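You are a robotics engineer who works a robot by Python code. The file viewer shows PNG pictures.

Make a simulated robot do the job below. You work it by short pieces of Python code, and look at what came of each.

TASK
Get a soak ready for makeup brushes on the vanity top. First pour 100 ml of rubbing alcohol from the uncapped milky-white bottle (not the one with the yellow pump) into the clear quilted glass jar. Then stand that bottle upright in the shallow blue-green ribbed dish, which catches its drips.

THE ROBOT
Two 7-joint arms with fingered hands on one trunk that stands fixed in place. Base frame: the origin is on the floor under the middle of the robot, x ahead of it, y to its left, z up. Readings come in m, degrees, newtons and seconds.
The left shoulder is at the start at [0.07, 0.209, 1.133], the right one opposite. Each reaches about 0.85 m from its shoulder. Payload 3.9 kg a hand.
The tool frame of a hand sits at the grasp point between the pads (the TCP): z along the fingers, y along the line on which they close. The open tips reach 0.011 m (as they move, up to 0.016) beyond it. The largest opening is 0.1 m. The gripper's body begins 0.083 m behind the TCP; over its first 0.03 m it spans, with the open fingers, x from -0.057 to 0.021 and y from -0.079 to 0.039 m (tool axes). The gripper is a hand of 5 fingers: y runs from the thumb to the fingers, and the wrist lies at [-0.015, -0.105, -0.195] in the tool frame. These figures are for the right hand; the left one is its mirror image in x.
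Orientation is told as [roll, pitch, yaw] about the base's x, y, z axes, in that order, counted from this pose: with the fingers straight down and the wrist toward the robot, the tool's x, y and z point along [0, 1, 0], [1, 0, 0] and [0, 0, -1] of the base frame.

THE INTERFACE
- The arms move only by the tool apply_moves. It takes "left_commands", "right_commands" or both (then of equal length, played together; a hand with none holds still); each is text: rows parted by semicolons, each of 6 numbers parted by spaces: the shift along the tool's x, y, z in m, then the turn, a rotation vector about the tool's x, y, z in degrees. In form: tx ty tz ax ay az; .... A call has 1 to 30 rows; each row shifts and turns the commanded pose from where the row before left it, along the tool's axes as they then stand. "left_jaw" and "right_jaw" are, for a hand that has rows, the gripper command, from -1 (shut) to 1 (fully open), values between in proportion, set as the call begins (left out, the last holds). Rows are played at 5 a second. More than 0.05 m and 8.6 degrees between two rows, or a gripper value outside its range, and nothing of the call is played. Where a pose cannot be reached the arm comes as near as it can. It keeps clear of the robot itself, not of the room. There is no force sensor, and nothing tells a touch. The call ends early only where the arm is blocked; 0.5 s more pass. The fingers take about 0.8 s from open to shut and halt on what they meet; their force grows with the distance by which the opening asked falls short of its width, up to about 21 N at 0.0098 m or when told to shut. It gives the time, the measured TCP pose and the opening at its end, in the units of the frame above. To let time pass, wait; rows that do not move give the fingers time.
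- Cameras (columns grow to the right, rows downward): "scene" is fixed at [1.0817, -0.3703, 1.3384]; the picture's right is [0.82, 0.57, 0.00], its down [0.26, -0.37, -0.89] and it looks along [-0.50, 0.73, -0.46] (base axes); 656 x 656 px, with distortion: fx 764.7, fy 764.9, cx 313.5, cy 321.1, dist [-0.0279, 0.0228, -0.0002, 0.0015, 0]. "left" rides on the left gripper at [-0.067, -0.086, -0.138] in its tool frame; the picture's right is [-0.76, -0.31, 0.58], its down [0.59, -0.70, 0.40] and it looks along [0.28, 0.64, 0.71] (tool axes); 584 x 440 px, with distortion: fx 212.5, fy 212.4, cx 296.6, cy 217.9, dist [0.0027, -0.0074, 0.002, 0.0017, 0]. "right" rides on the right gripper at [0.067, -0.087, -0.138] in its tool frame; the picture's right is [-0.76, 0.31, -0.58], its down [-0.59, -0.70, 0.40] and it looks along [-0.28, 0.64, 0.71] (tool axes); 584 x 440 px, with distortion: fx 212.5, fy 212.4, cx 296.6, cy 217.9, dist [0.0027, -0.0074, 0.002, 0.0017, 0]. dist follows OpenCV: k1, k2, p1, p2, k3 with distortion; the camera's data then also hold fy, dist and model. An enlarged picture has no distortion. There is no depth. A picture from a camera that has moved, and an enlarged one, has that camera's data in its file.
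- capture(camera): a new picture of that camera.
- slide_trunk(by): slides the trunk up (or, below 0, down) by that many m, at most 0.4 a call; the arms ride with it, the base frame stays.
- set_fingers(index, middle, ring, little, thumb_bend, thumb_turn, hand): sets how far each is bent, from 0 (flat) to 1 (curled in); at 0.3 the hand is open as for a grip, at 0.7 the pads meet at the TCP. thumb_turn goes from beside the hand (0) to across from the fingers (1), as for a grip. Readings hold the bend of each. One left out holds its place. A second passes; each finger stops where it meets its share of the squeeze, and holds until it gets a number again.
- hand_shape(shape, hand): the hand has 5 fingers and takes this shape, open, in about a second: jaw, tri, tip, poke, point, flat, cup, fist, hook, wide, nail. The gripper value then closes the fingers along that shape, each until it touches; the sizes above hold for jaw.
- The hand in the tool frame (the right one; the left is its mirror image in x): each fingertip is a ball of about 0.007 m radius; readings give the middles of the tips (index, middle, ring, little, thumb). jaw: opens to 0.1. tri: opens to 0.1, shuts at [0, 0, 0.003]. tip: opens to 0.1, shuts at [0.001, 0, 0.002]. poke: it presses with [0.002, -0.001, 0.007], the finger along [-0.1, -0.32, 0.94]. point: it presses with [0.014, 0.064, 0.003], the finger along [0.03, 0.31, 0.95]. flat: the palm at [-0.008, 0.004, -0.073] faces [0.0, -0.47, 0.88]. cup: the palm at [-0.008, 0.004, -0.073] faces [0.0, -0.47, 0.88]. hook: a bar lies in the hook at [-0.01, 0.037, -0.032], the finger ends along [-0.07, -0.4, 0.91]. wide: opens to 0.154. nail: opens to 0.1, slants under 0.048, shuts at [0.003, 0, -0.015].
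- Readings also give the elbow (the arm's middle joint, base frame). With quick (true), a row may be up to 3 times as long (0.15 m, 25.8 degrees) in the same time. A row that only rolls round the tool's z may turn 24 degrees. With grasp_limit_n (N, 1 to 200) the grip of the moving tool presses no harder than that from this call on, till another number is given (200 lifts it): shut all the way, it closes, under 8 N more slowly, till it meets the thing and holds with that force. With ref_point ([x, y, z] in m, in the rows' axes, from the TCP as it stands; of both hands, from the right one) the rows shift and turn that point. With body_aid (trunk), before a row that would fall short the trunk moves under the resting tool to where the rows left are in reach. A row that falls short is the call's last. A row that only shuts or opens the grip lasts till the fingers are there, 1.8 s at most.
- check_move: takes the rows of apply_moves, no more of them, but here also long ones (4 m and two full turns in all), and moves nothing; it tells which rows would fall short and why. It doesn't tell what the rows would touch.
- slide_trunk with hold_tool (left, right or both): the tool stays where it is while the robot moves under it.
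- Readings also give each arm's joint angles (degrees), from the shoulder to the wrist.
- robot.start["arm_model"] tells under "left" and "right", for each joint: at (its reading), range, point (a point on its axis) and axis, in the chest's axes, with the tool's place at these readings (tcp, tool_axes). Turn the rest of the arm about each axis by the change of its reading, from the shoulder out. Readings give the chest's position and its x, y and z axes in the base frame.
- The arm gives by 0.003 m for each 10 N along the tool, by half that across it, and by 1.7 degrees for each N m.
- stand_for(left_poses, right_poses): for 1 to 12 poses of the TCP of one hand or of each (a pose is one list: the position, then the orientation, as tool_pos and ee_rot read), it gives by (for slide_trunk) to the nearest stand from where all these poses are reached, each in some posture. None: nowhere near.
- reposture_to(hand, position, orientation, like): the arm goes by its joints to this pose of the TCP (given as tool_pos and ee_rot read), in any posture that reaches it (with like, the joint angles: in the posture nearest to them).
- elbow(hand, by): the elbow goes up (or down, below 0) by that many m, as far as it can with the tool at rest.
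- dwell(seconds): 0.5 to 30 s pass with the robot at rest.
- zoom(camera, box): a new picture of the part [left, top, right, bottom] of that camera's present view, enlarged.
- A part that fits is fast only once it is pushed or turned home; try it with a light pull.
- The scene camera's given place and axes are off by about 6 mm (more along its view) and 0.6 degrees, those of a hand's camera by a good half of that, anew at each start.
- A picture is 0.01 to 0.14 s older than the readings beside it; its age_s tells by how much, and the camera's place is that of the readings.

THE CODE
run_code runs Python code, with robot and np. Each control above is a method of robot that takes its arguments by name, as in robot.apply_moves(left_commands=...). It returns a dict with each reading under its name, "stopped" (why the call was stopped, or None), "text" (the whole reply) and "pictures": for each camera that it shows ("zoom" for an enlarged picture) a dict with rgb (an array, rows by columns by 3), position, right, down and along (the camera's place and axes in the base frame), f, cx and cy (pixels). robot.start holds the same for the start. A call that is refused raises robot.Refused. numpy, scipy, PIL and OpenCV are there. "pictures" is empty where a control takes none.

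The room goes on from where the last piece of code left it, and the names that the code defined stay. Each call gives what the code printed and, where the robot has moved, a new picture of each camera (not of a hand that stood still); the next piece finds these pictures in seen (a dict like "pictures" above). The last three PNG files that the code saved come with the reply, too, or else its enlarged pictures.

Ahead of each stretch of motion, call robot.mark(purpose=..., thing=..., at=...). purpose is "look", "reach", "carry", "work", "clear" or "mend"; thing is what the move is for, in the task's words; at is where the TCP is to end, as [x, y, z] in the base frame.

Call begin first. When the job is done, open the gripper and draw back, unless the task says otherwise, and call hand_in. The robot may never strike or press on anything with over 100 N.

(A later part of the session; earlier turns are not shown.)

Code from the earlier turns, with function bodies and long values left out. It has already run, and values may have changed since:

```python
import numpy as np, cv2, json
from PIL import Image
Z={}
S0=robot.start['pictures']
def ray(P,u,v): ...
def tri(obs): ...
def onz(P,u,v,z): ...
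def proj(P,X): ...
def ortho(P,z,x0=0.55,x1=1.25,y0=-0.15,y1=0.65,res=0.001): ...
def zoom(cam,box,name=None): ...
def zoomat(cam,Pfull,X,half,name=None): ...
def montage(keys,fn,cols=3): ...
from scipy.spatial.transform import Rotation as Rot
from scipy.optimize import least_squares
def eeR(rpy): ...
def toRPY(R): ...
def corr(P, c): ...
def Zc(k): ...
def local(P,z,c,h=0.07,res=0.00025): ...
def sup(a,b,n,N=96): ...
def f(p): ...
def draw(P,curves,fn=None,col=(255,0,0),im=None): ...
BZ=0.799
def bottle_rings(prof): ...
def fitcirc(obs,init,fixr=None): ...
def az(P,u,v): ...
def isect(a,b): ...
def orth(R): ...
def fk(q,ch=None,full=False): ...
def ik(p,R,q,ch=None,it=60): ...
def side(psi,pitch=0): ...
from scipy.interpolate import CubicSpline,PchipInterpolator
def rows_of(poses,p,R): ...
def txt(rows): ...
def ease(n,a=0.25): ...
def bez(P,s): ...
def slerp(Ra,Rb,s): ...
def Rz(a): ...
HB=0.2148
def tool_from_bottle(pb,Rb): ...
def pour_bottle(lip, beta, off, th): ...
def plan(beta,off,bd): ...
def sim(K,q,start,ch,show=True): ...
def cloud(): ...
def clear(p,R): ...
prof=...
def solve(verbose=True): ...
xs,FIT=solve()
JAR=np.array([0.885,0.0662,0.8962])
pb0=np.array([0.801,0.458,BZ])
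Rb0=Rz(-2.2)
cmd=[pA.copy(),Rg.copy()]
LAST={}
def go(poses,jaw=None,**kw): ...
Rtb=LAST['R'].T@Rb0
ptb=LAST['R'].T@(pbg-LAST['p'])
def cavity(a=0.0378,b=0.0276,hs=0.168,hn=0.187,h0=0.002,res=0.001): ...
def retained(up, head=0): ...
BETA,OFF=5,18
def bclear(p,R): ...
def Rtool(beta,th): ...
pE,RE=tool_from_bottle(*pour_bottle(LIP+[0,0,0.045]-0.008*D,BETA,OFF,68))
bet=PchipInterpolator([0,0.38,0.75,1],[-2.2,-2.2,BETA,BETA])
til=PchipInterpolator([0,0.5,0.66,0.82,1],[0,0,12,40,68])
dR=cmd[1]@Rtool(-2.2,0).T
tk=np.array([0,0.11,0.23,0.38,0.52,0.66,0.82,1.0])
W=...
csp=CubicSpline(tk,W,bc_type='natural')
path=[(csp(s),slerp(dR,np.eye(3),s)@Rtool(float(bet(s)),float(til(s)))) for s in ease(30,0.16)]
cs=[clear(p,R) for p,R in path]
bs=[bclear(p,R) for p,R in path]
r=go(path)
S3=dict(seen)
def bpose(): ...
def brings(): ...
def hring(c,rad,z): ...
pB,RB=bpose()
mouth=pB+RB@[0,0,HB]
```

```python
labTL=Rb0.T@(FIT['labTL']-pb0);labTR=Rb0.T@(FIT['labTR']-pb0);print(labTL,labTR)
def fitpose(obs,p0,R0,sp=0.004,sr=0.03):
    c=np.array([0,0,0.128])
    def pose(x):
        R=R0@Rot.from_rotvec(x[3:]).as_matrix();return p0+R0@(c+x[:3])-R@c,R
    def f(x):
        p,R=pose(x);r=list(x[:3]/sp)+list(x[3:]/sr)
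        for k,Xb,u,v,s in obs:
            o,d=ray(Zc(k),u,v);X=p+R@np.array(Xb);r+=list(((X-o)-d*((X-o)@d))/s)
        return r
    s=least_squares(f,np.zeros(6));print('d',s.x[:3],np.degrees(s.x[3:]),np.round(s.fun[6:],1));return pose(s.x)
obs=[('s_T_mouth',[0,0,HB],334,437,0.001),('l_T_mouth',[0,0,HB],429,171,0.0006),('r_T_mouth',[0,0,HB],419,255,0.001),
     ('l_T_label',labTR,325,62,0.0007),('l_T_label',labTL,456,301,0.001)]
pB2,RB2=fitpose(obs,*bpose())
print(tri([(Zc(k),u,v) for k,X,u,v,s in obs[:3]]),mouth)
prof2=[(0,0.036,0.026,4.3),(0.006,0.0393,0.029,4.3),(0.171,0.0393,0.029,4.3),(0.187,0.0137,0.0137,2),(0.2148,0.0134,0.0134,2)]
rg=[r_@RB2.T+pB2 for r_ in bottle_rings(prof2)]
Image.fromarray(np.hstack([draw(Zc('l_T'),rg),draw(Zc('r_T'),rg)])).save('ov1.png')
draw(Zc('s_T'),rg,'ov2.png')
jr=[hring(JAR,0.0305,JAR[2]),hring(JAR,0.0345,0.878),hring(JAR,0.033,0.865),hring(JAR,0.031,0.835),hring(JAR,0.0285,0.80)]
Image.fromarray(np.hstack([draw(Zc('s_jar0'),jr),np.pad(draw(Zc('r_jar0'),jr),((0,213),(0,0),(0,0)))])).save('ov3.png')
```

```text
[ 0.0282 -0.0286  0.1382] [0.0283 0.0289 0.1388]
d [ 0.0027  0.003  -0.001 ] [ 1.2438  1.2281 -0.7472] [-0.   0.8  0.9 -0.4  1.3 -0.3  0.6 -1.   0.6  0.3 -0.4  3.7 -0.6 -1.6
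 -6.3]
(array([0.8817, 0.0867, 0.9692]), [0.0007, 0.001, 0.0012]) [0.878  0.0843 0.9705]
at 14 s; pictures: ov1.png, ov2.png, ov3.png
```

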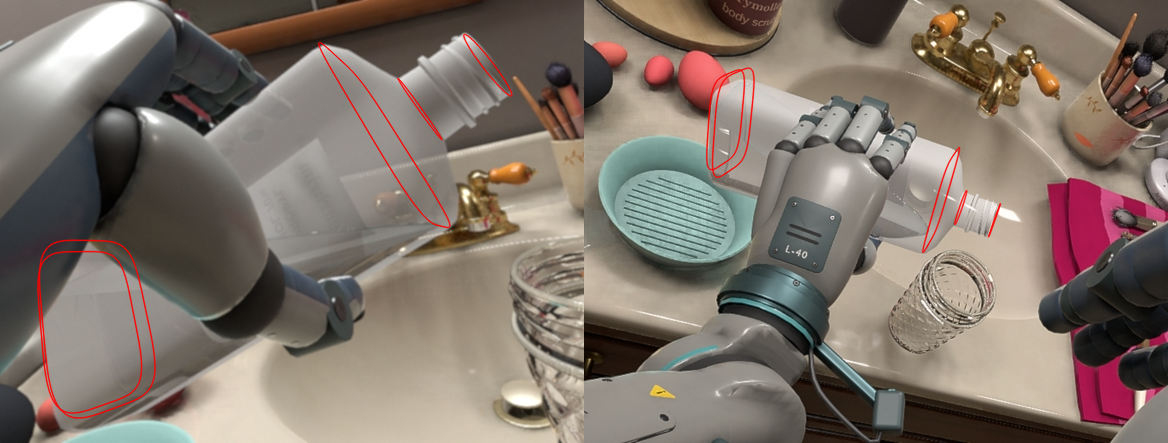

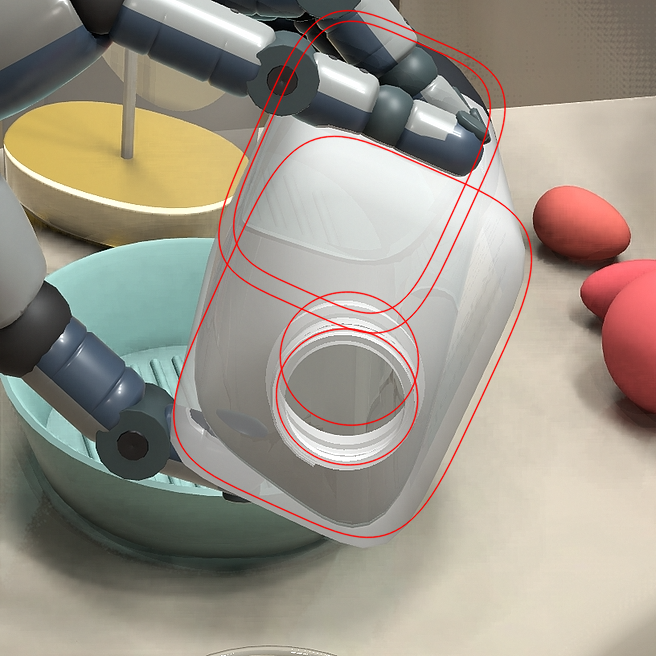

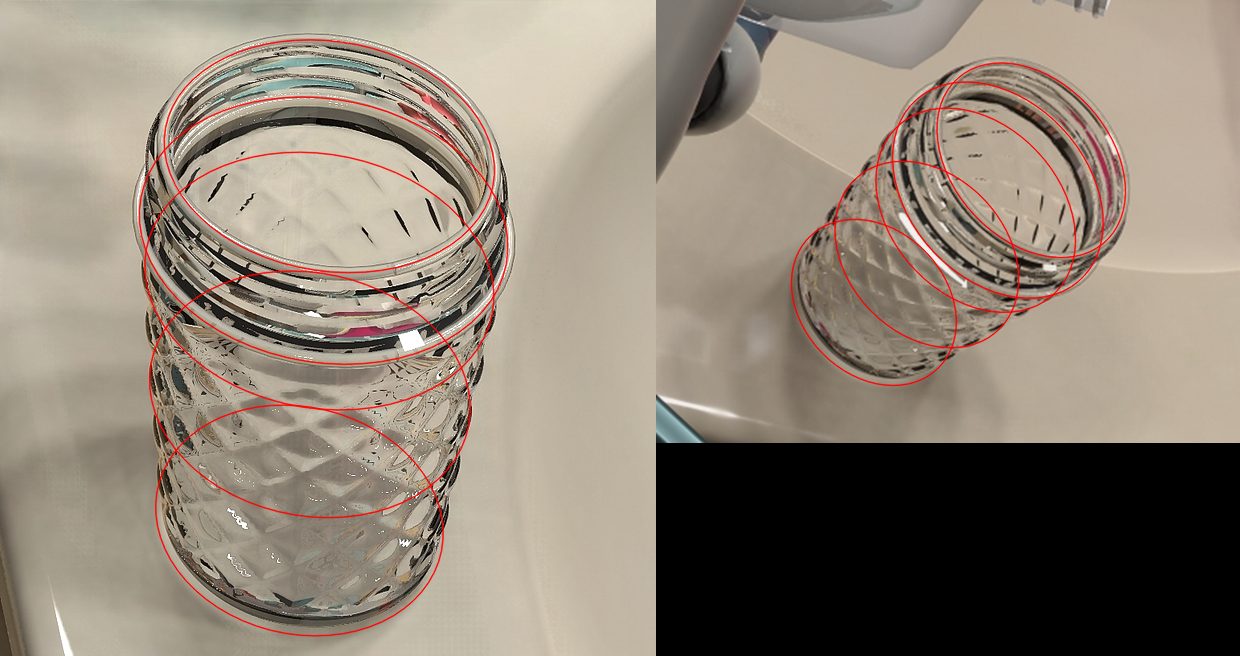

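```python
zoomat('right',S0['right'],pB+RB@[0,0,0.03],28,'r_T_base')
zoomat('right',S0['right'],pB+RB@[0,0,0.165],28,'r_T_top')
zoom('left',[290,170,410,320],'l_T_top')
montage(['r_T_base','r_T_top','l_T_top','l_T_base'],'m1.png',2)
```

```text
at 14 s; pictures: m1.png
```

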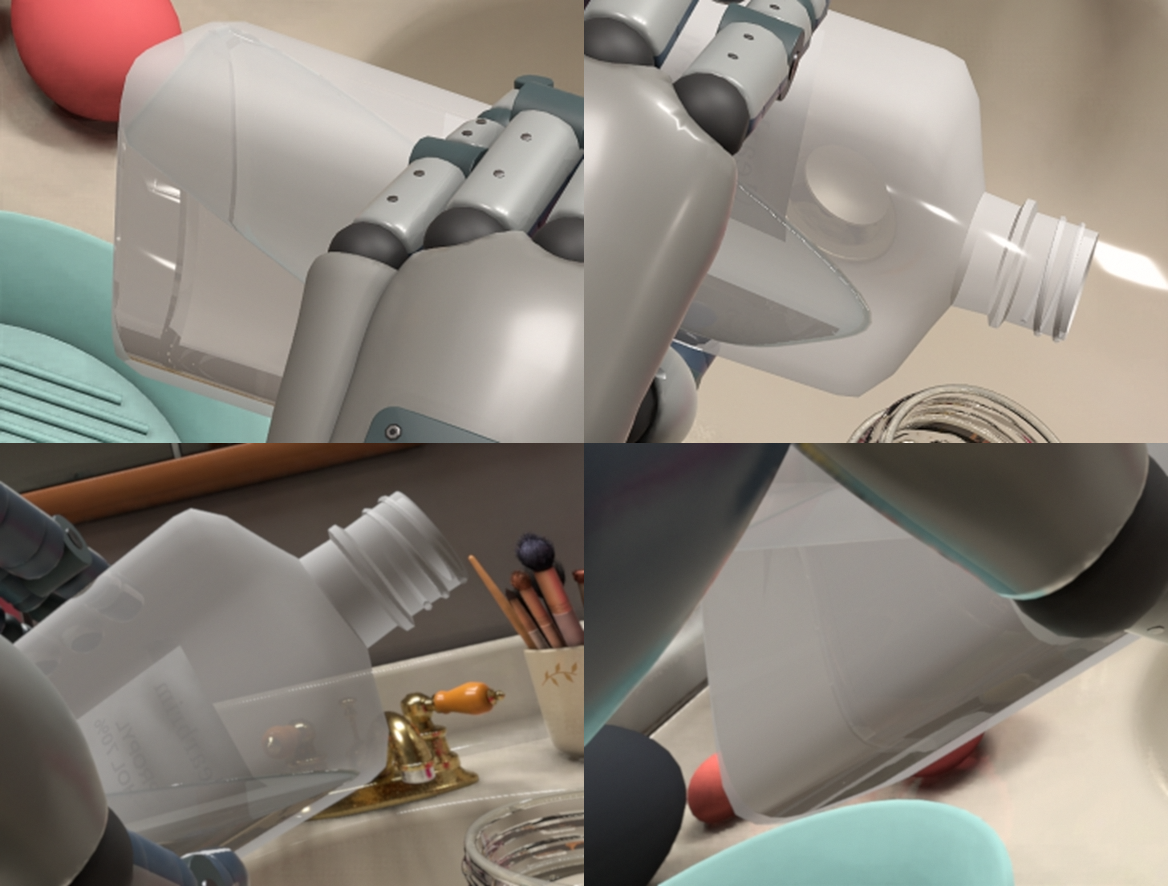

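```python
sil0=[('s_bt',[(131,345),(121,420),(110,540),(97,650),(484,400),(478,445)]),('s_bb',[(172,5),(152,215),(128,450),(481,315),(461,480)]),
      ('r_bt',[(176,135),(175,215),(386,265),(377,350)]),('l_A_label',[(30,205),(200,100),(350,12),(370,440),(580,335)])]
silT=[('r_T_base',[(255,24),(370,63),(480,102),(140,369),(265,413)]),('r_T_top',[(250,12),(355,47),(130,355),(260,394)]),
      ('l_T_top',[(20,198),(185,70),(250,402),(370,338)]),('l_T_base',[(546,194),(316,337)])]
ptT=[('s_T_mouth',[0,0,HB],334,437),('l_T_mouth',[0,0,HB],429,171),('r_T_mouth',[0,0,HB],419,255),('l_T_label',labTR,325,62),('r_T_top',labTL,202,241)]
def tang(P,u,v,p,R,a,b,n):
    o,d=ray(P,u,v);o=R.T@(o-p);d=R.T@d
    nn=np.array([-d[1],d[0]]);nn/=np.linalg.norm(nn);q=n/(n-1)
    return abs(o[:2]@nn)-(abs(b*nn[0])**q+abs(a*nn[1])**q)**(1/q)
pB,RB=bpose();cB=np.array([0,0,0.128])
def poseT(x):
    R=RB@Rot.from_rotvec(x[3:6]).as_matrix();return pB+RB@(cB+x[:3])-R@cB,R
def f(x):
    p,R=poseT(x);a,b,n=x[6:9];r=list(x[:3]/0.004)+list(x[3:6]/0.03)+[(n-4.5)/1.0]
    for k,ps in sil0:
        for u,v in ps:r.append(tang(Zc(k),u,v,pb0,Rb0,a,b,n)/0.0007)
    for k,ps in silT:
        for u,v in ps:r.append(tang(Zc(k),u,v,p,R,a,b,n)/0.0007)
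    for k,Xb,u,v in ptT:
        o,d=ray(Zc(k),u,v);X=p+R@np.array(Xb);r+=list(((X-o)-d*((X-o)@d))/0.0008)
    r.append((b-0.0281)/0.0004)
    return r
s=least_squares(f,np.r_[np.zeros(6),0.0393,0.029,4.3],loss='soft_l1');print(s.x[:3],np.degrees(s.x[3:6]),s.x[6:],np.round(s.fun,1))
pB2,RB2=poseT(s.x);AO,BO,NO=s.x[6:]
print('tilt',np.degrees(np.arccos(RB2[2,2])))
prof2=[(0,AO-0.003,BO-0.003,NO),(0.006,AO,BO,NO),(0.173,AO,BO,NO),(0.187,0.0137,0.0137,2),(0.2148,0.0134,0.0134,2)]
rg=[r_@RB2.T+pB2 for r_ in bottle_rings(prof2)]
Image.fromarray(np.vstack([np.hstack([draw(Zc('r_T_base'),rg),draw(Zc('r_T_top'),rg)]),np.hstack([draw(Zc('l_T_top'),rg),draw(Zc('l_T_base'),rg)])])).save('ov1.png')
draw(Zc('s_T_mouth'),rg,'ov2.png')
```

```text
[ 0.002  -0.0002 -0.0006] [-0.5163  1.5415  0.6916] [0.038  0.0281 4.9079] [ 0.5 -0.1 -0.2 -0.3  0.9  0.4  0.4 -1.1 -0.6 -1.2 -0.8  1.1  1.2 -0.9
 -1.7 -2.1  0.9  2.2  1.3  1.5 -0.5  2.9  0.9  0.4 -1.2  0.2  0.9 -0.1
  0.  -0.4 -0.4  0.4 -0.1  0.2  1.1 -0.1  0.1 -0.3 -2.1 -0.  -1.2  0.3
 -0.2  0.4  0.6 -0.1  0.3 -0.6  0.6 -2.   0.4 -0.2  0.2  1.  -0.6 -0.
 -0.6  0.1]
tilt 67.93979479346648
at 14 s; pictures: ov1.png, ov2.png
```

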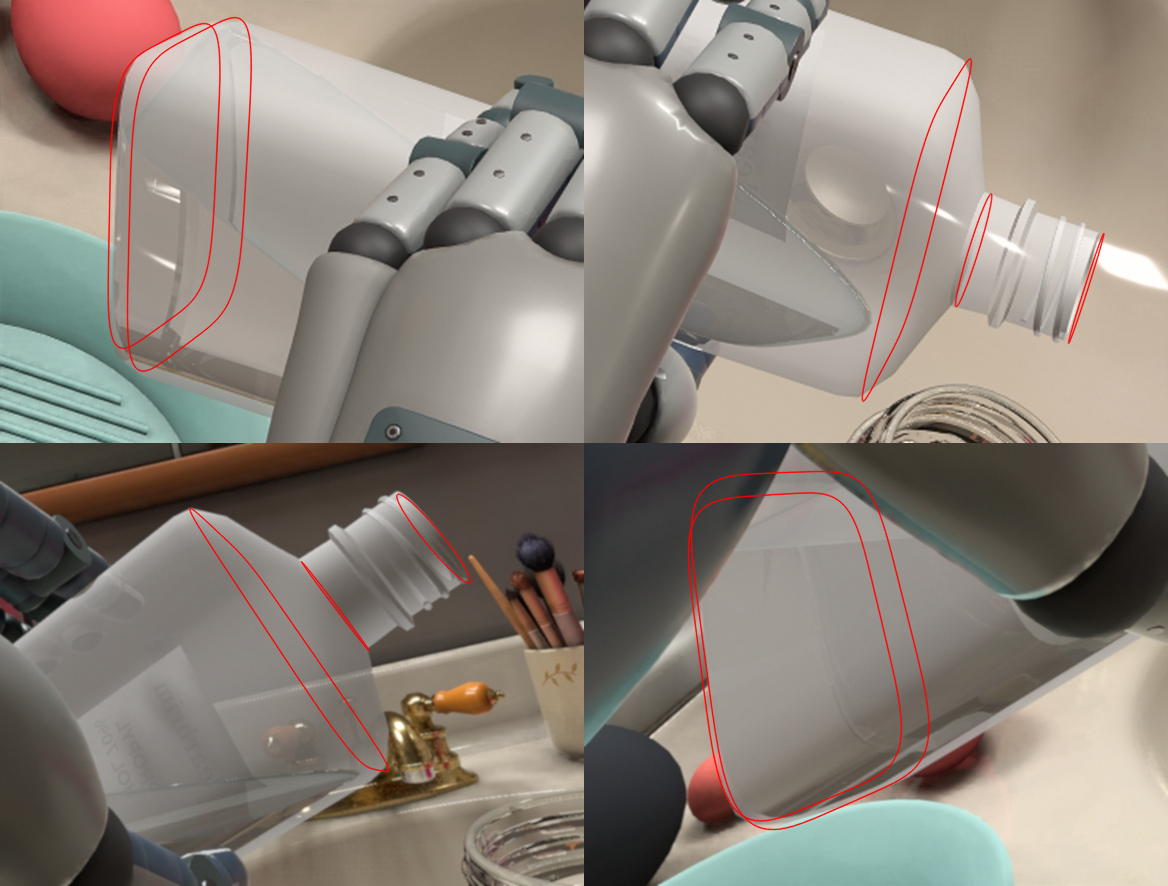

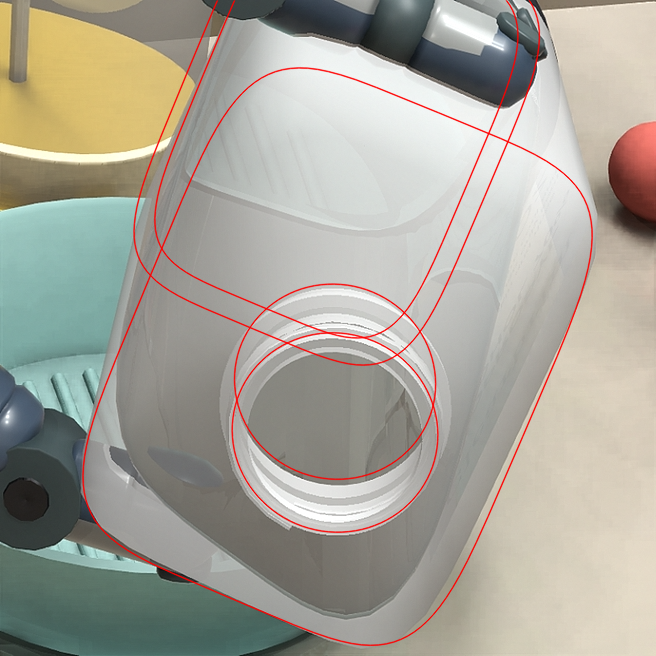

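```python
Rtb=LAST['R'].T@RB2;ptb=LAST['R'].T@(pB2-LAST['p'])
RIN=0.0114
def section(h,a=0.037,b=0.027,n=4.6):
    s2=np.interp(h,[0.170,0.178,0.187],[0,0.27,1])
    ch=np.clip((0.006-h)/0.006,0,1)*0.003
    return a+(RIN-a)*s2-ch,b+(RIN-b)*s2-ch,n+(2-n)*s2
res=0.0008
g=np.mgrid[-0.03:0.03:res,-0.04:0.04:res,0.002:HB:res].reshape(3,-1).T+res/2
g=g+np.random.default_rng(0).uniform(-res/2,res/2,g.shape)
A_,B_,N_=section(g[:,2]);CAV=g[np.abs(g[:,0]/B_)**N_+np.abs(g[:,1]/A_)**N_<=1];dv=res**3*1e6
V0=(CAV[:,2]<0.8708-BZ).sum()*dv;print('total',len(CAV)*dv,'V0',V0)
def level(up,V): return np.partition(CAV@up,int(V/dv))[int(V/dv)]
def liqline(p,R,V):
    up=R[2];L=level(up,V);out=[]
    hs=np.arange(0.002,HB,0.001);t=np.linspace(0,2*np.pi,720,endpoint=False)
    for h in hs:
        a,b,n=section(h);q=np.c_[sup(a,b,n,720),np.full(720,h)];e=q@up-L
        for i in np.where(e*np.roll(e,-1)<0)[0]:
            j=(i+1)%720;w=e[i]/(e[i]-e[j]);out.append(q[i]*(1-w)+q[j]*w)
    return np.array(out)@R.T+p
def dots(P,X,im=None,col=(255,0,0),step=1):
    im=P['rgb'].copy() if im is None else im
    for u,v in proj(P,X[::step]):
        if 0<=u<im.shape[1] and 0<=v<im.shape[0]: cv2.circle(im,(int(round(u)),int(round(v))),1,col,-1)
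    return im
LL=liqline(pB2,RB2,V0)
Image.fromarray(np.vstack([np.hstack([dots(Zc('r_T_base'),LL,step=3),dots(Zc('r_T_top'),LL,step=3)]),np.hstack([dots(Zc('l_T_top'),LL,step=3),dots(Zc('l_T_base'),LL,step=3)])])).save('ov1.png')
Image.fromarray(dots(Zc('s_T_mouth'),LL,step=3)).save('ov2.png')
for th in np.arange(86,98,1):
    _,Rb=pour_bottle(np.zeros(3),BETA,OFF,th);print(th,round(V0-retained(Rb[2]),1),round(V0-retained(Rb[2],0.002),1))
```

```text
total 679.9892480000001 V0 261.86649600000004
86 -43.4 -64.6
87 -21.5 -42.6
88 0.5 -20.5
89 22.4 1.4
90 44.2 23.3
91 65.8 45.1
92 87.3 66.8
93 108.5 88.4
94 129.4 109.6
95 149.6 130.3
96 168.5 150.1
97 185.5 168.6
at 14 s; pictures: ov1.png, ov2.png
```

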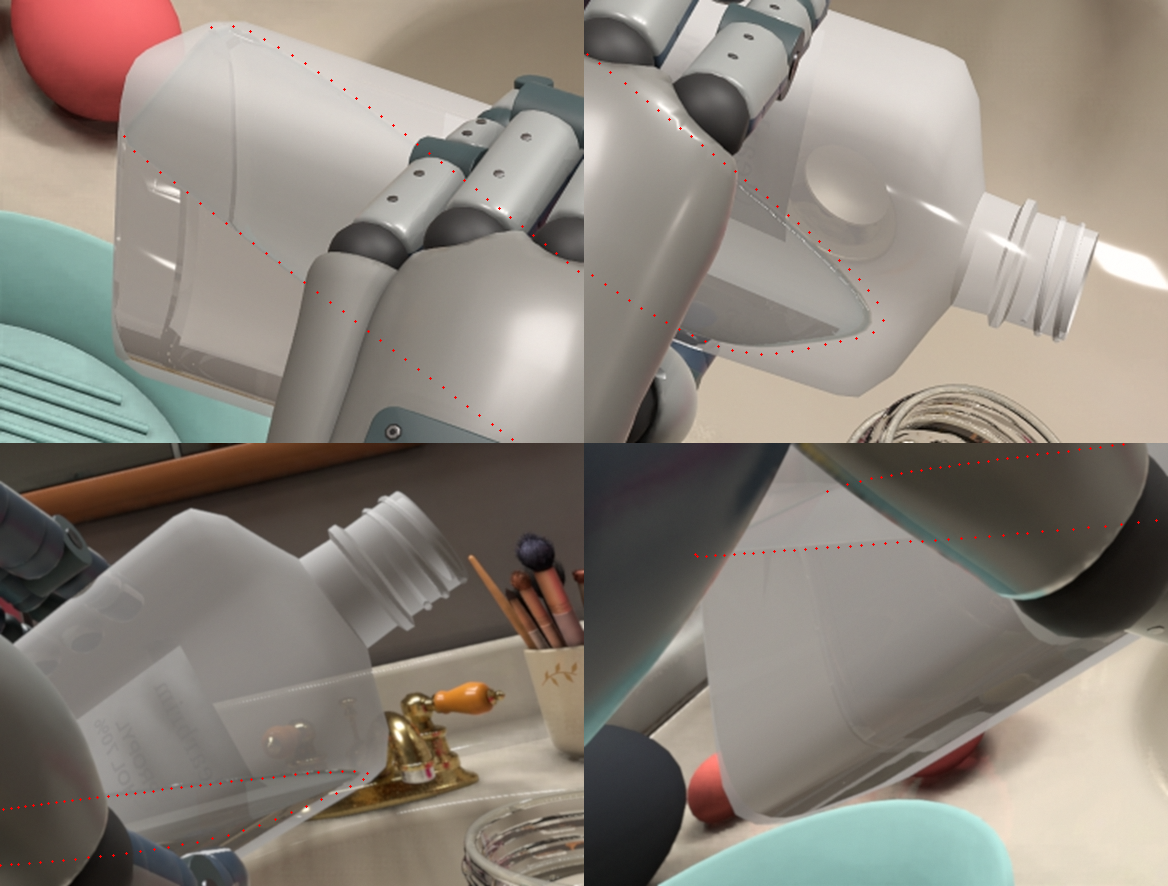

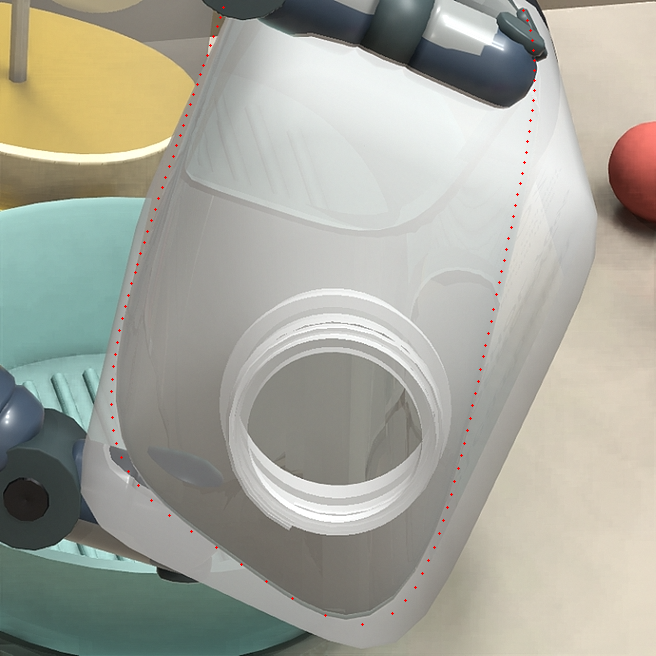

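```python
ax=RB2[:,2];TH0=np.degrees(np.arccos(ax[2]));D=np.array([ax[0],ax[1],0]);D/=np.linalg.norm(D);U=np.cross([0,0,1],D)
Rup=Rot.from_rotvec(-U*np.radians(TH0)).as_matrix()@RB2
BETA=np.degrees(np.arctan2(Rup[1,0],Rup[0,0]));OFF=np.degrees(np.arctan2(D[1],D[0]))-BETA+90
LIP=JAR-0.007*D+[0,0,0.02]
lip0=pB2+Rot.from_rotvec(U*np.radians(TH0)).as_matrix()@(D*RIN+[0,0,HB])
print(TH0,BETA,OFF,D,lip0,LIP)
ERR=(LAST['p']-cmd[0],LAST['R']@cmd[1].T)
def pp(lip,th):
    p,R=tool_from_bottle(*pour_bottle(lip,BETA,OFF,th));return p-ERR[0],ERR[1].T@R
print(pp(lip0,TH0)[0]-cmd[0])
BP=np.vstack(bottle_rings([(h,AO,BO,NO) for h in np.arange(0,0.172,0.019)]+[(0.178,0.032,0.025,4),(0.187,0.0137,0.0137,2),(0.197,0.0165,0.0165,2),(0.2148,0.014,0.014,2)]))[::2]
ths=[69,71,73.7,76.5,79.2,81.6,83.6,85.2,86.4,87.3,88,88.6,89.1,89.5,89.8,90,90,90,90,90]
path=[]
for th in ths:
    s=np.clip((th-TH0)/(86.4-TH0),0,1);sx=min(1,s*1.25)
    path.append(pp(np.r_[(lip0+(LIP-lip0)*sx)[:2],lip0[2]+(LIP-lip0)[2]*s],th))
for (p,R),th in zip(path+[pp(LIP,96)],ths+[96]):print(th,p,clear(p,R)['jar'],bclear(p,R)['jar'])
assert min(bclear(p,R)['jar'] for p,R in path)>0.009
robot.mark(purpose='work',thing='pour rubbing alcohol into the quilted glass jar',at=[float(v) for v in path[-1][0]])
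r=go(path)
S4=r['pictures']
print(r['left_fingertips'])
def shots(tag):
    zoom('scene',[345,460,505,650],'s_'+tag)
    zoom('left',[340,200,584,440],'l_'+tag)
    zoomat('right',S0['right'],JAR-[0,0,0.025],34,'r_'+tag)
shots('P1')
```

```text
67.93979479346648 6.910725347204057 17.864767276137115 [ 0.4191 -0.908   0.    ] [0.8836 0.0824 0.9589] [0.8821 0.0726 0.9162]
[ 0. -0. -0.]
69 [0.8438 0.1583 0.9404] 0.04 0.023
71 [0.8433 0.1574 0.9388] 0.041 0.02
73.7 [0.8428 0.1562 0.9366] 0.042 0.017
76.5 [0.8424 0.1546 0.9344] 0.043 0.015
79.2 [0.842  0.153  0.9322] 0.044 0.013
81.6 [0.8418 0.1514 0.9303] 0.045 0.01
83.6 [0.8417 0.1506 0.9287] 0.047 0.009
85.2 [0.8418 0.1504 0.9274] 0.048 0.01
86.4 [0.8418 0.1502 0.9265] 0.049 0.011
87.3 [0.8419 0.1501 0.9278] 0.049 0.011
88 [0.842  0.15   0.9289] 0.05 0.011
88.6 [0.842  0.1499 0.9298] 0.05 0.011
89.1 [0.8421 0.1498 0.9306] 0.05 0.011
89.5 [0.8421 0.1497 0.9312] 0.051 0.011
89.8 [0.8421 0.1496 0.9316] 0.051 0.012
90 [0.8422 0.1496 0.9319] 0.051 0.012
90 [0.8422 0.1496 0.9319] 0.051 0.012
90 [0.8422 0.1496 0.9319] 0.051 0.012
90 [0.8422 0.1496 0.9319] 0.051 0.012
90 [0.8422 0.1496 0.9319] 0.051 0.012
96 [0.843  0.1477 0.9408] 0.055 0.014
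Traceback (most recent call last):
  File "code31", line 19, in <module>
    assert min(bclear(p,R)['jar'] for p,R in path)>0.009
           ^^^^^^^^^^^^^^^^^^^^^^^^^^^^^^^^^^^^^^^^^^^^^
AssertionError
at 14 s; pictures: none, as the robot has not moved
```

```python
LIP=JAR-0.007*D+[0,0,0.023]
path=[]
for th in ths:
    s=np.clip((th-TH0)/(88-TH0),0,1);sx=min(1,s*1.2)
    path.append(pp(np.r_[(lip0+(LIP-lip0)*sx)[:2],lip0[2]+(LIP-lip0)[2]*s],th))
mc=min(bclear(p,R)['jar'] for p,R in path);print(mc);assert mc>0.011
def shots(tag):
    zoom('scene',[345,460,505,650],'s_'+tag)
    zoom('left',[340,200,584,440],'l_'+tag)
    zoomat('right',S0['right'],JAR-[0,0,0.025],34,'r_'+tag)
robot.mark(purpose='work',thing='pour rubbing alcohol into the quilted glass jar',at=[float(v) for v in path[-1][0]])
r=go(path)
print(r['left_fingertips'])
shots('P1')
```

```text
0.011
Traceback (most recent call last):
  File "code32", line 7, in <module>
    mc=min(bclear(p,R)['jar'] for p,R in path);print(mc);assert mc>0.011
                                                                ^^^^^^^^
AssertionError
at 14 s; pictures: none, as the robot has not moved
```

```python
def shots(tag):
    zoom('scene',[345,460,505,650],'s_'+tag)
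    zoom('left',[340,200,584,440],'l_'+tag)
    zoomat('right',S0['right'],JAR-[0,0,0.025],34,'r_'+tag)
robot.mark(purpose='work',thing='pour rubbing alcohol into the quilted glass jar',at=[float(v) for v in path[-1][0]])
r=go(path)
print(r['left_fingertips'])
shots('P1')
```

```text
t 18.3 stopped None pos [0.8425 0.1502 0.9334] err [ 0.0003  0.0006 -0.0015] [-0.2448 -0.0522  0.1605] w 0.0648 q [91.5, -15.9, -7.0, 37.7, 34.7, 63.3, -50.6] chest [-0.0, 0.0, 1.1343]
[[-0.0061, 0.0394, 0.004], [0.0113, 0.0397, 0.0042], [0.0268, 0.0389, -0.0004], [0.0425, 0.0449, -0.0164], [-0.003, -0.0455, 0.0041]]
at 21 s; pictures: scene, left, 084_zoom.png, 085_zoom.png, 086_zoom.png
```

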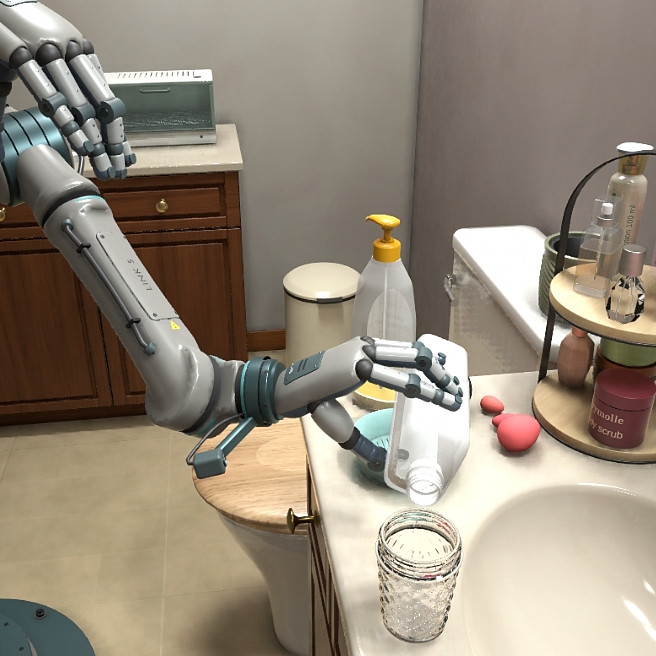

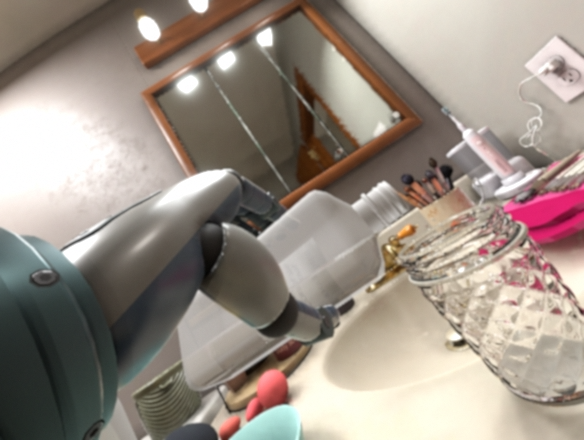

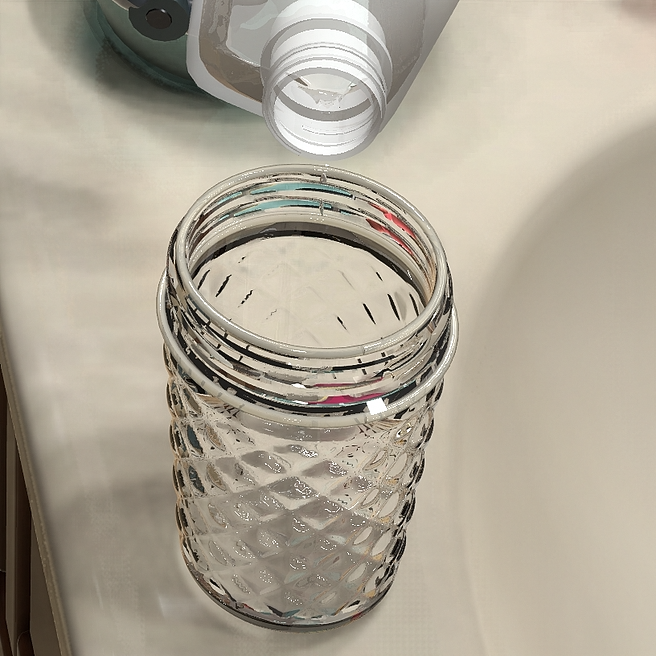

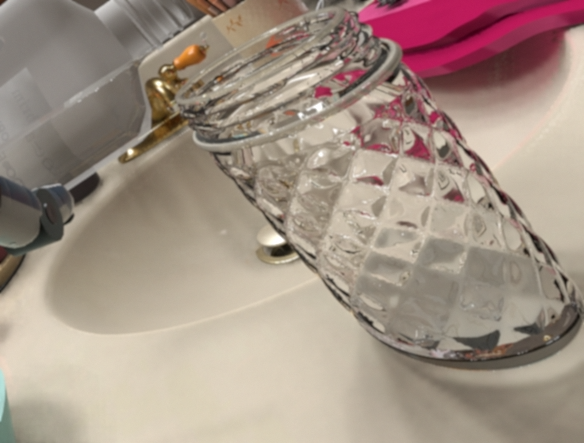

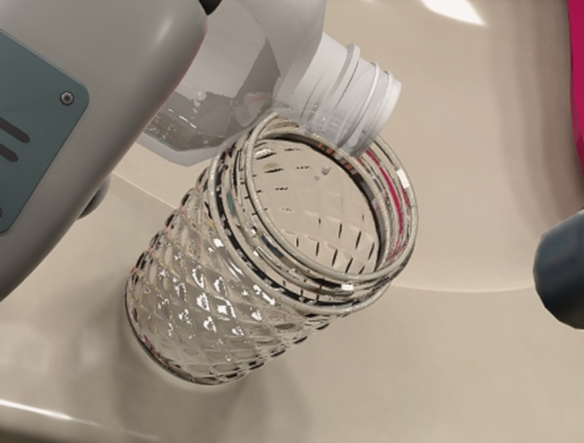

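```python
S4=dict(seen)
pB,RB=bpose()
zoomat('left',S4['left'],pB+RB@[0,0,HB-0.014],42,'l_P1_mouth')
zoom('left',[150,290,290,400],'l_P1_base')
zoom('left',[270,170,410,320],'l_P1_top')
zoomat('right',S0['right'],pB+RB@[0,0,0.03],28,'r_P1_base')
rg=[r_@RB.T+pB for r_ in bottle_rings(prof2)]
LL=liqline(pB,RB,V0)
ims=[dots(Zc(k),LL,draw(Zc(k),rg,col=(0,160,255)),step=4) for k in ['l_P1_mouth','l_P1_base','l_P1_top','r_P1_base']]
Image.fromarray(np.vstack([np.hstack(ims[:2]),np.hstack(ims[2:])])).save('ov1.png')
montage(['l_P1_mouth','l_P1_base','l_P1_top','r_P1_base'],'m1.png',2)
Image.fromarray(np.hstack([draw(Zc('s_P1'),rg),np.pad(draw(Zc('r_P1'),rg),((0,213),(0,0),(0,0)))])).save('ov2.png')
print(np.degrees(np.arccos(RB[2,2])),tri([(Zc('s_P1'),326,107),(Zc('r_P1'),381,119)]),pB+RB@[0,0,HB])
```

```text
89.8008862753493 (array([0.8826, 0.0727, 0.9352]), [0.0004, 0.0004]) [0.8817 0.0737 0.9304]
at 27 s; pictures: ov1.png, m1.png, ov2.png
```

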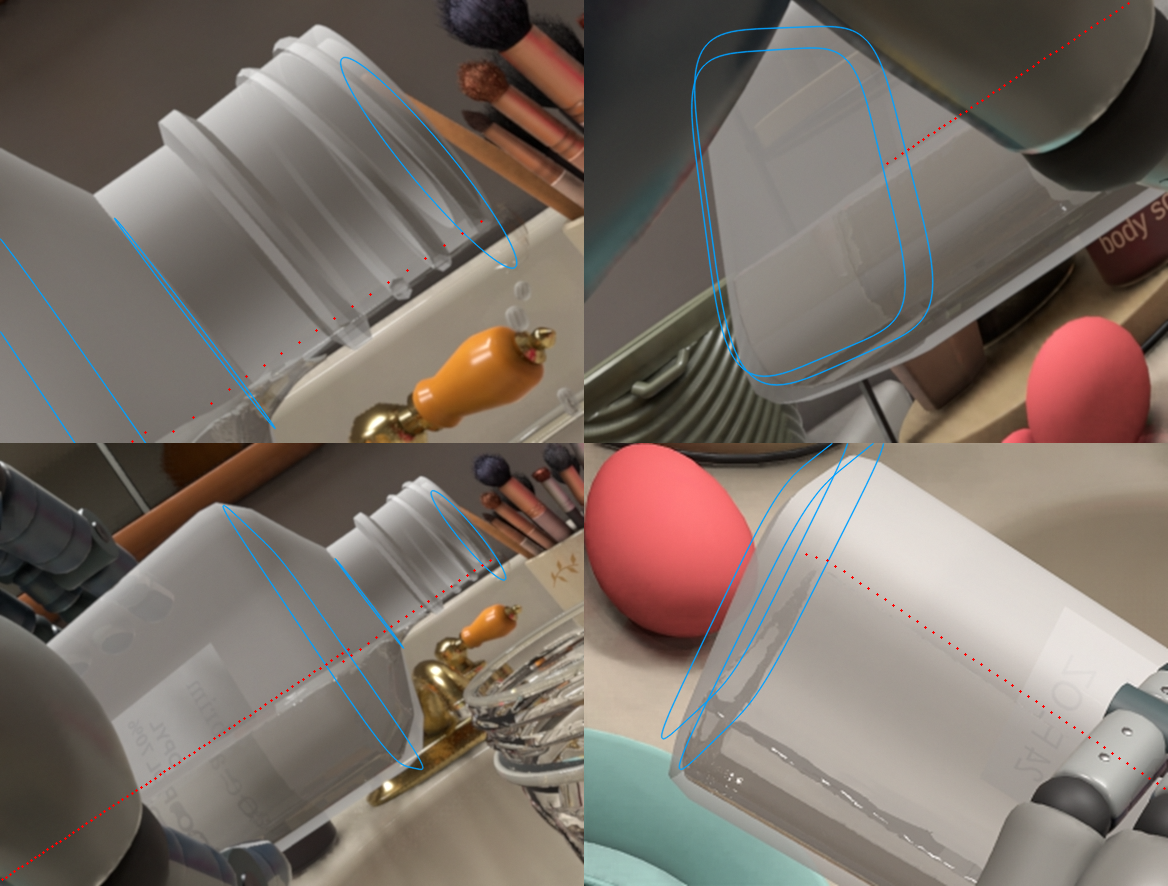

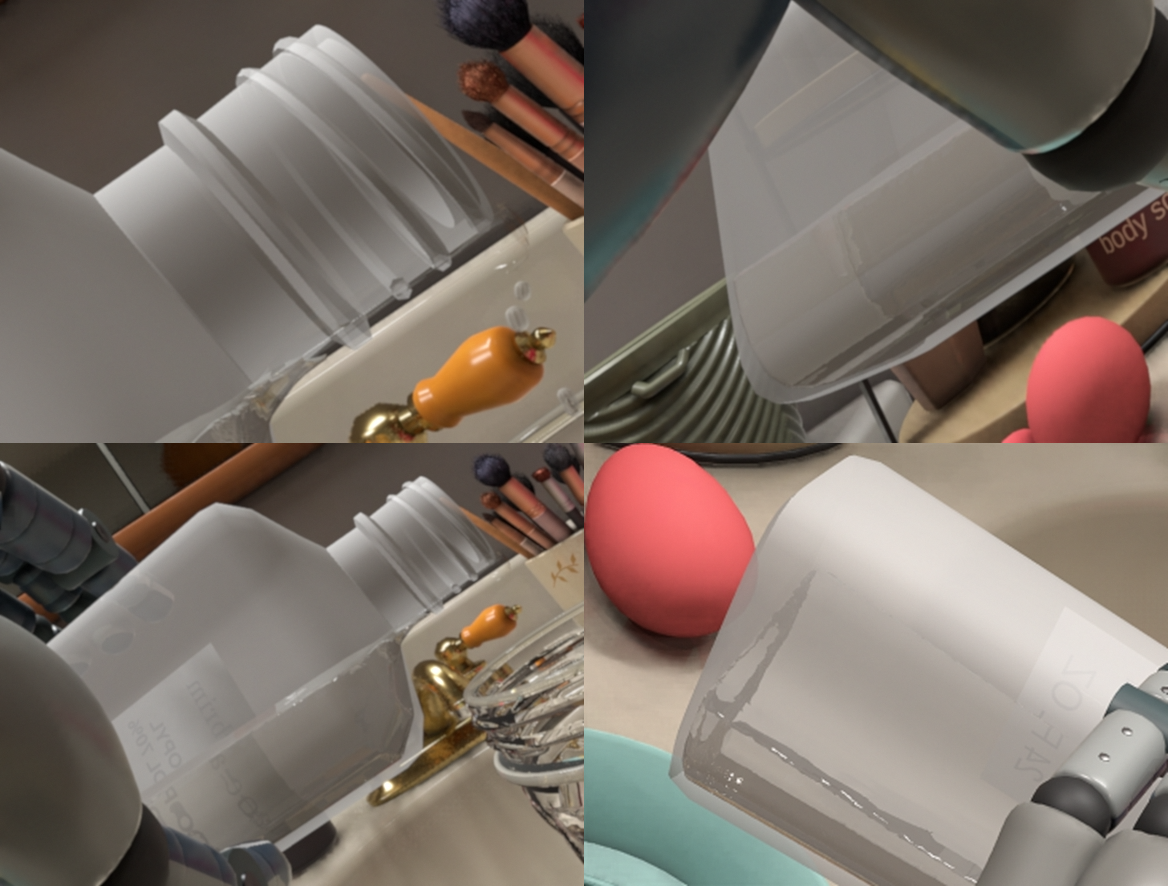

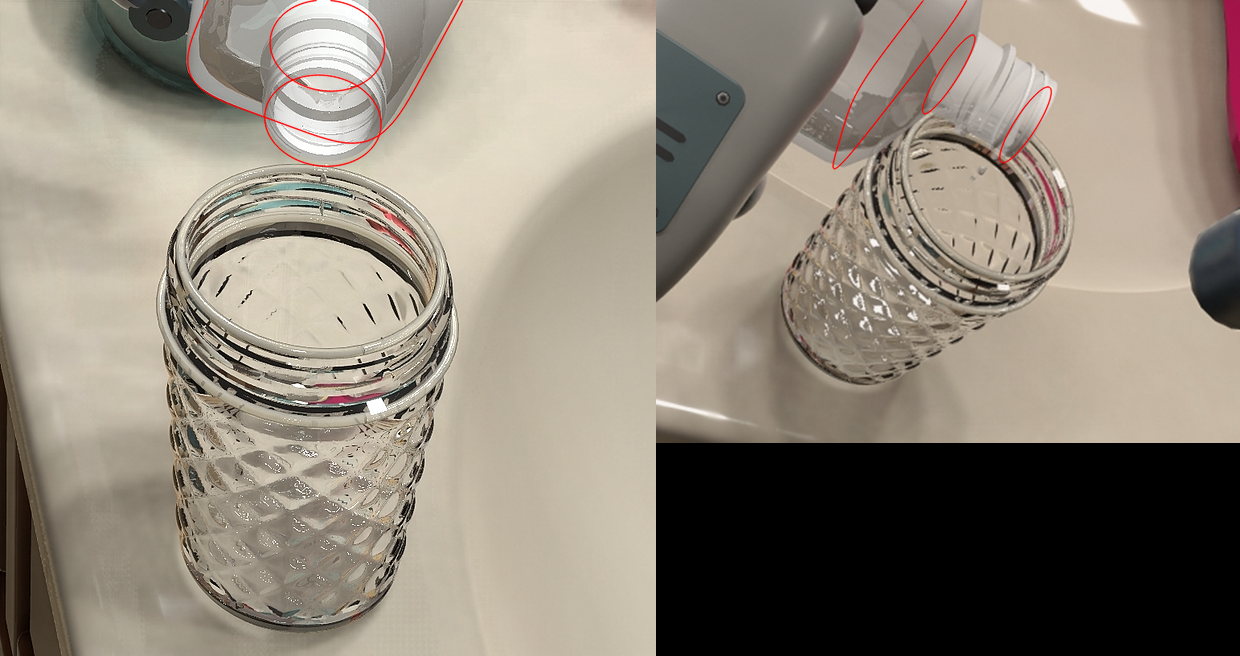

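```python
def warp_to(Psrc,Pdst):
    # same camera centre: resample Psrc into Pdst's pixel grid, using camera-frame directions only
    H,W=Pdst['rgb'].shape[:2];u,v=np.meshgrid(np.arange(W),np.arange(H))
    c=np.stack([(u-Pdst['cx'])/Pdst['f'],(v-Pdst['cy'])/Pdst['f'],np.ones(u.shape)],-1).reshape(-1,3)
    X=np.array(Psrc['position'])+c@np.stack([Psrc['right'],Psrc['down'],Psrc['along']])
    uv=proj(Psrc,X).astype(np.float32).reshape(H,W,2)
    return cv2.remap(np.ascontiguousarray(Psrc['rgb']),uv[...,0],uv[...,1],cv2.INTER_CUBIC)
rz=robot.zoom(camera='left',box=[270,170,410,320]);Z['l_P2_top']=rz['pictures']['zoom'];print(rz.keys(),rz.get('time'),rz.get('left_fingertips'))
print(list(r['pictures']))
dst=Z['l_P1_mouth']
srcs=[Z['l_H'],Z['l_T_top']]+([r['pictures']['left']] if 'left' in r['pictures'] else [])+[S4['left'],Z['l_P1_mouth'],Z['l_P2_top']]
ims=[warp_to(s_,dst) for s_ in srcs]
for im in ims:
    cv2.drawMarker(im,(318,24),(0,255,0),cv2.MARKER_CROSS,14);cv2.drawMarker(im,(95,194),(0,255,0),cv2.MARKER_CROSS,14)
while len(ims)<6:ims.append(ims[0]*0)
Image.fromarray(np.vstack([np.hstack(ims[:3]),np.hstack(ims[3:6])])).save('m1.png')
```

```text
dict_keys(['stopped', 'text', '2.95 times; it has an f, cx and cy of its own', 'pictures']) None None
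[]
at 30 s; pictures: m1.png
```

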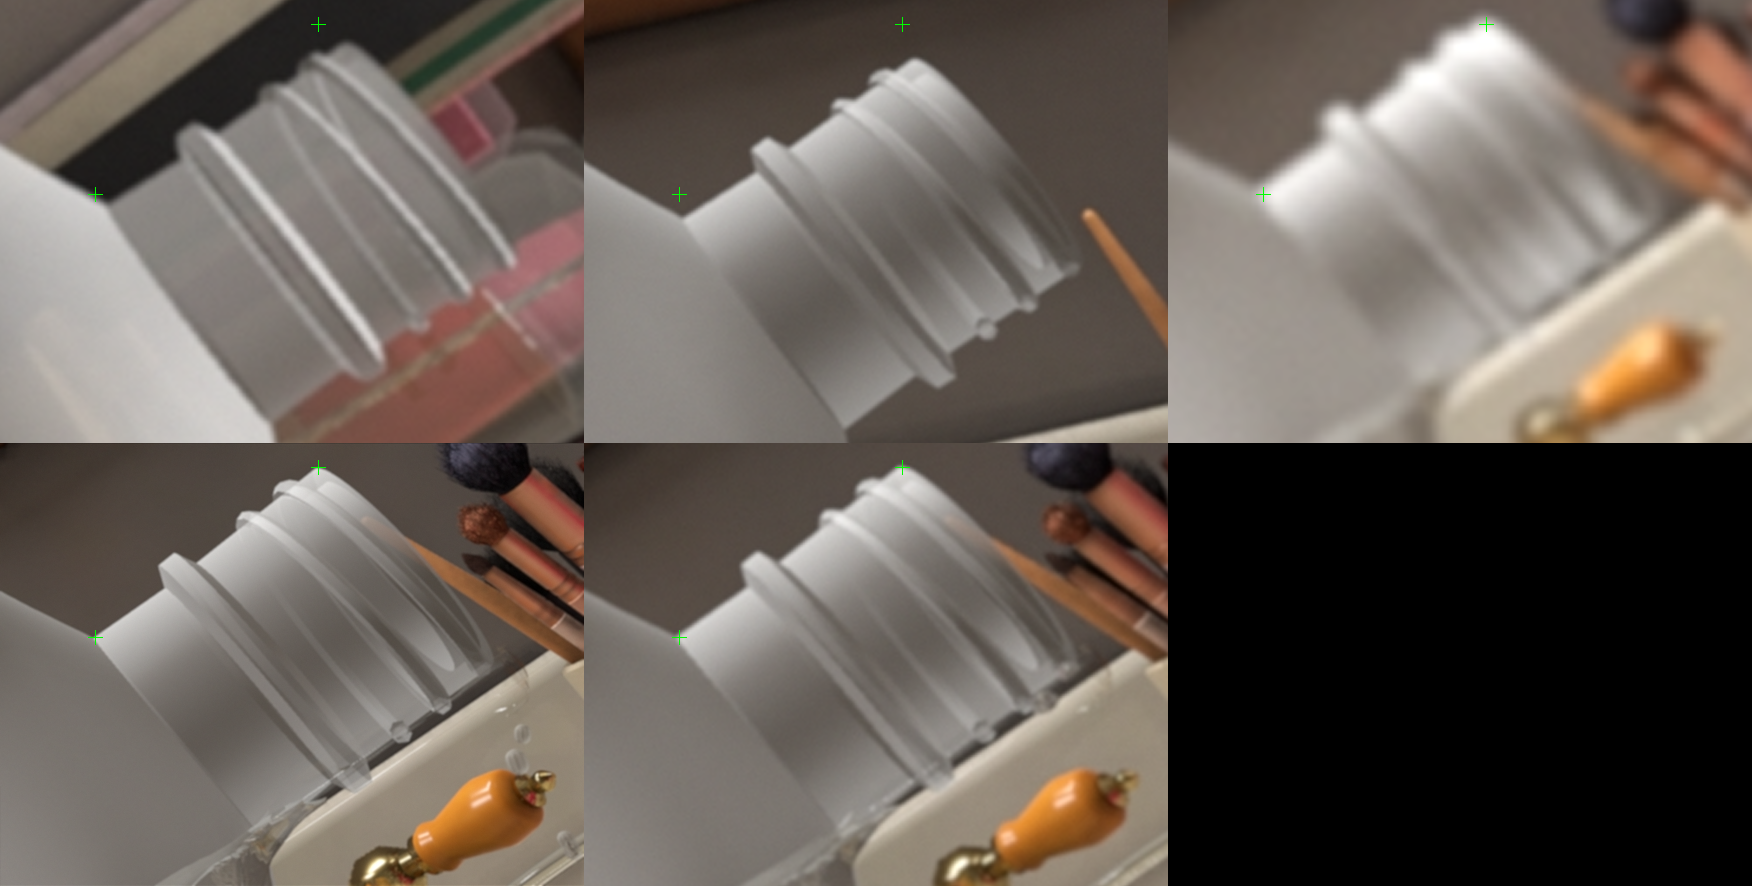

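```python
def fit_inhand(sil,pt,p0,R0):
    def pose(x):
        R=R0@Rot.from_rotvec(x[3:6]).as_matrix();return p0+R0@(cB+x[:3])-R@cB,R
    Q={k:Zc(k) for k in set([s_[0] for s_ in sil]+[s_[0] for s_ in pt])}
    def f(x):
        p,R=pose(x);r=list(x[:3]/0.004)+list(x[3:6]/np.array([0.05,0.05,0.02]))
        for k,ps in sil:
            for u,v in ps:r.append(tang(Q[k],u,v,p,R,AO,BO,NO)/0.0007)
        for k,Xb,u,v in pt:
            o,d=ray(Q[k],u,v);X=p+R@np.array(Xb);r+=list(((X-o)-d*((X-o)@d))/0.0008)
        return r
    s=least_squares(f,np.zeros(6),loss='soft_l1');print(s.x[:3],np.degrees(s.x[3:]),np.round(s.fun[6:],1));return pose(s.x)
pB2,RB2=fit_inhand([('l_P1_top',[(60,194),(215,60),(290,400),(400,327)]),('l_P1_base',[(576,210),(326,357)]),('r_P1_base',[(306,23),(576,212),(116,367),(236,437)])],
  [('l_P1_mouth',[0,0,HB],404,123),('s_P1',[0,0,HB],326,107),('r_P1',[0,0,HB],381,119),('l_P1_top',labTR,212,202)],*bpose())
print('tilt',np.degrees(np.arccos(RB2[2,2])),'mouth',pB2+RB2@[0,0,HB],'retained',retained(RB2[2]))
zoom('left',[440,290,584,420],'l_P2_jar')
zoom('scene',[360,535,480,655],'s_P2_jar')
zoomat('right',S0['right'],JAR-[0,0,0.045],30,'r_P2_jar')
```

```text
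[-0.0007 -0.0001  0.001 ] [-2.8037 -0.0327 -0.5697] [-0.8 -0.5 -1.  -0.7  2.8 -2.1  2.7 -1.9  0.1  0.7  0.   0.  -0.3  0.2
 -0.4 -0.5 -0.3  0.9 -0.2  0.1 -0.3  1.6]
tilt 87.12884906196611 mouth [0.8827 0.0732 0.9345] retained 280.31539200000003
at 34 s; pictures: 093_zoom.png, 094_zoom.png, 095_zoom.png
```

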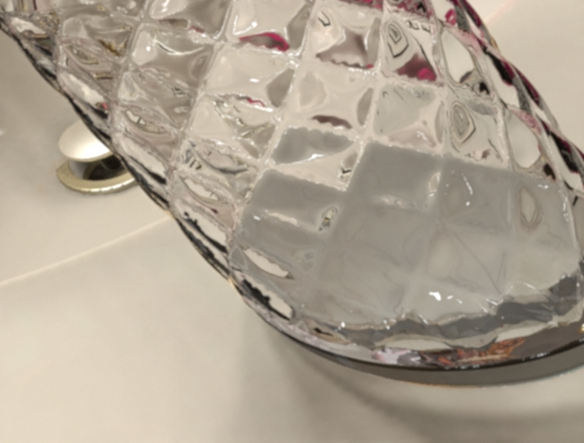

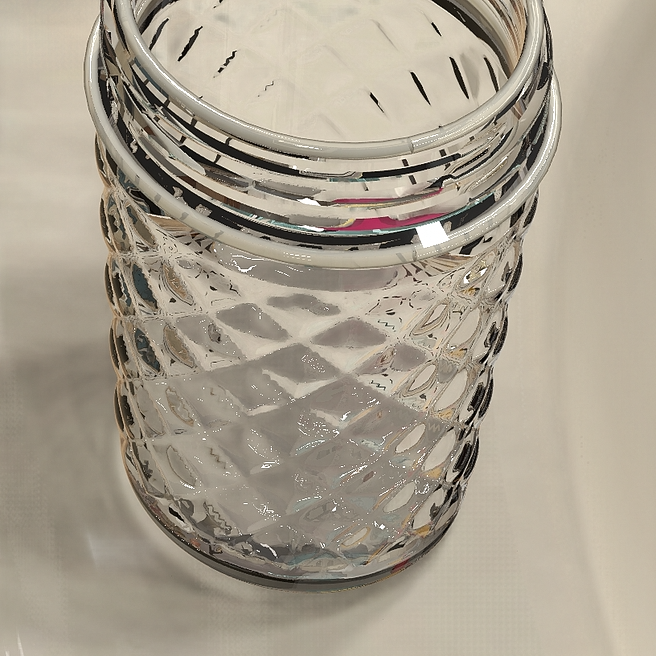

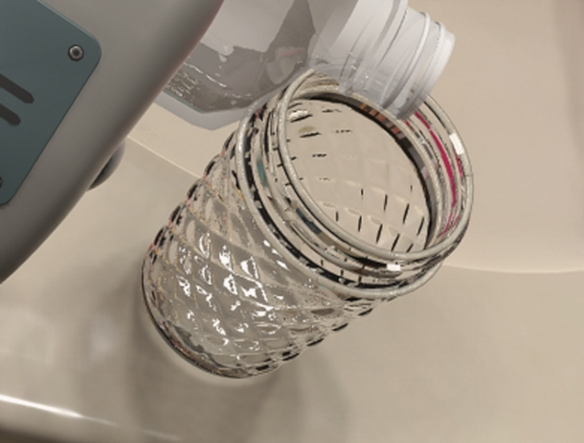

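```python
def update_inhand(pB2,RB2):
    global Rtb,ptb,TH0,D,U,BETA,OFF,lip0,ERR
    Rtb=LAST['R'].T@RB2;ptb=LAST['R'].T@(pB2-LAST['p'])
    ax=RB2[:,2];TH0=np.degrees(np.arccos(ax[2]));D=np.array([ax[0],ax[1],0]);D/=np.linalg.norm(D);U=np.cross([0,0,1],D)
    Rup=Rot.from_rotvec(-U*np.radians(TH0)).as_matrix()@RB2
    BETA=np.degrees(np.arctan2(Rup[1,0],Rup[0,0]));OFF=np.degrees(np.arctan2(D[1],D[0]))-BETA+90
    lip0=pB2+Rot.from_rotvec(U*np.radians(TH0)).as_matrix()@(D*RIN+[0,0,HB])
    ERR=(LAST['p']-cmd[0],LAST['R']@cmd[1].T)
update_inhand(pB2,RB2);print(TH0,lip0,LIP)
ss=[0.15,0.35,0.55,0.72,0.86,0.95,1,1,1,1]
path=[pp(lip0+(LIP-lip0)*s,TH0+3.0*s) for s in ss]
robot.mark(purpose='work',thing='pour rubbing alcohol into the quilted glass jar',at=[float(v) for v in path[-1][0]])
r=go(path)
print(r['left_fingertips'])
shots('P3')
```

```text
87.12884906196611 [0.8829 0.0727 0.9231] [0.8821 0.0726 0.9192]
t 37.2 stopped None pos [0.8422 0.1494 0.9343] err [ 0.0006  0.0006 -0.0013] [-0.1162 -0.1697  0.3594] w 0.0648 q [91.7, -16.3, -7.5, 38.1, 34.8, 63.1, -53.1] chest [-0.0, 0.0, 1.1343]
[[-0.0061, 0.0394, 0.004], [0.0113, 0.0397, 0.0042], [0.0268, 0.0389, -0.0004], [0.0425, 0.0449, -0.0164], [-0.003, -0.0455, 0.0041]]
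at 40 s; pictures: scene, left, 097_zoom.png, 098_zoom.png, 099_zoom.png
```

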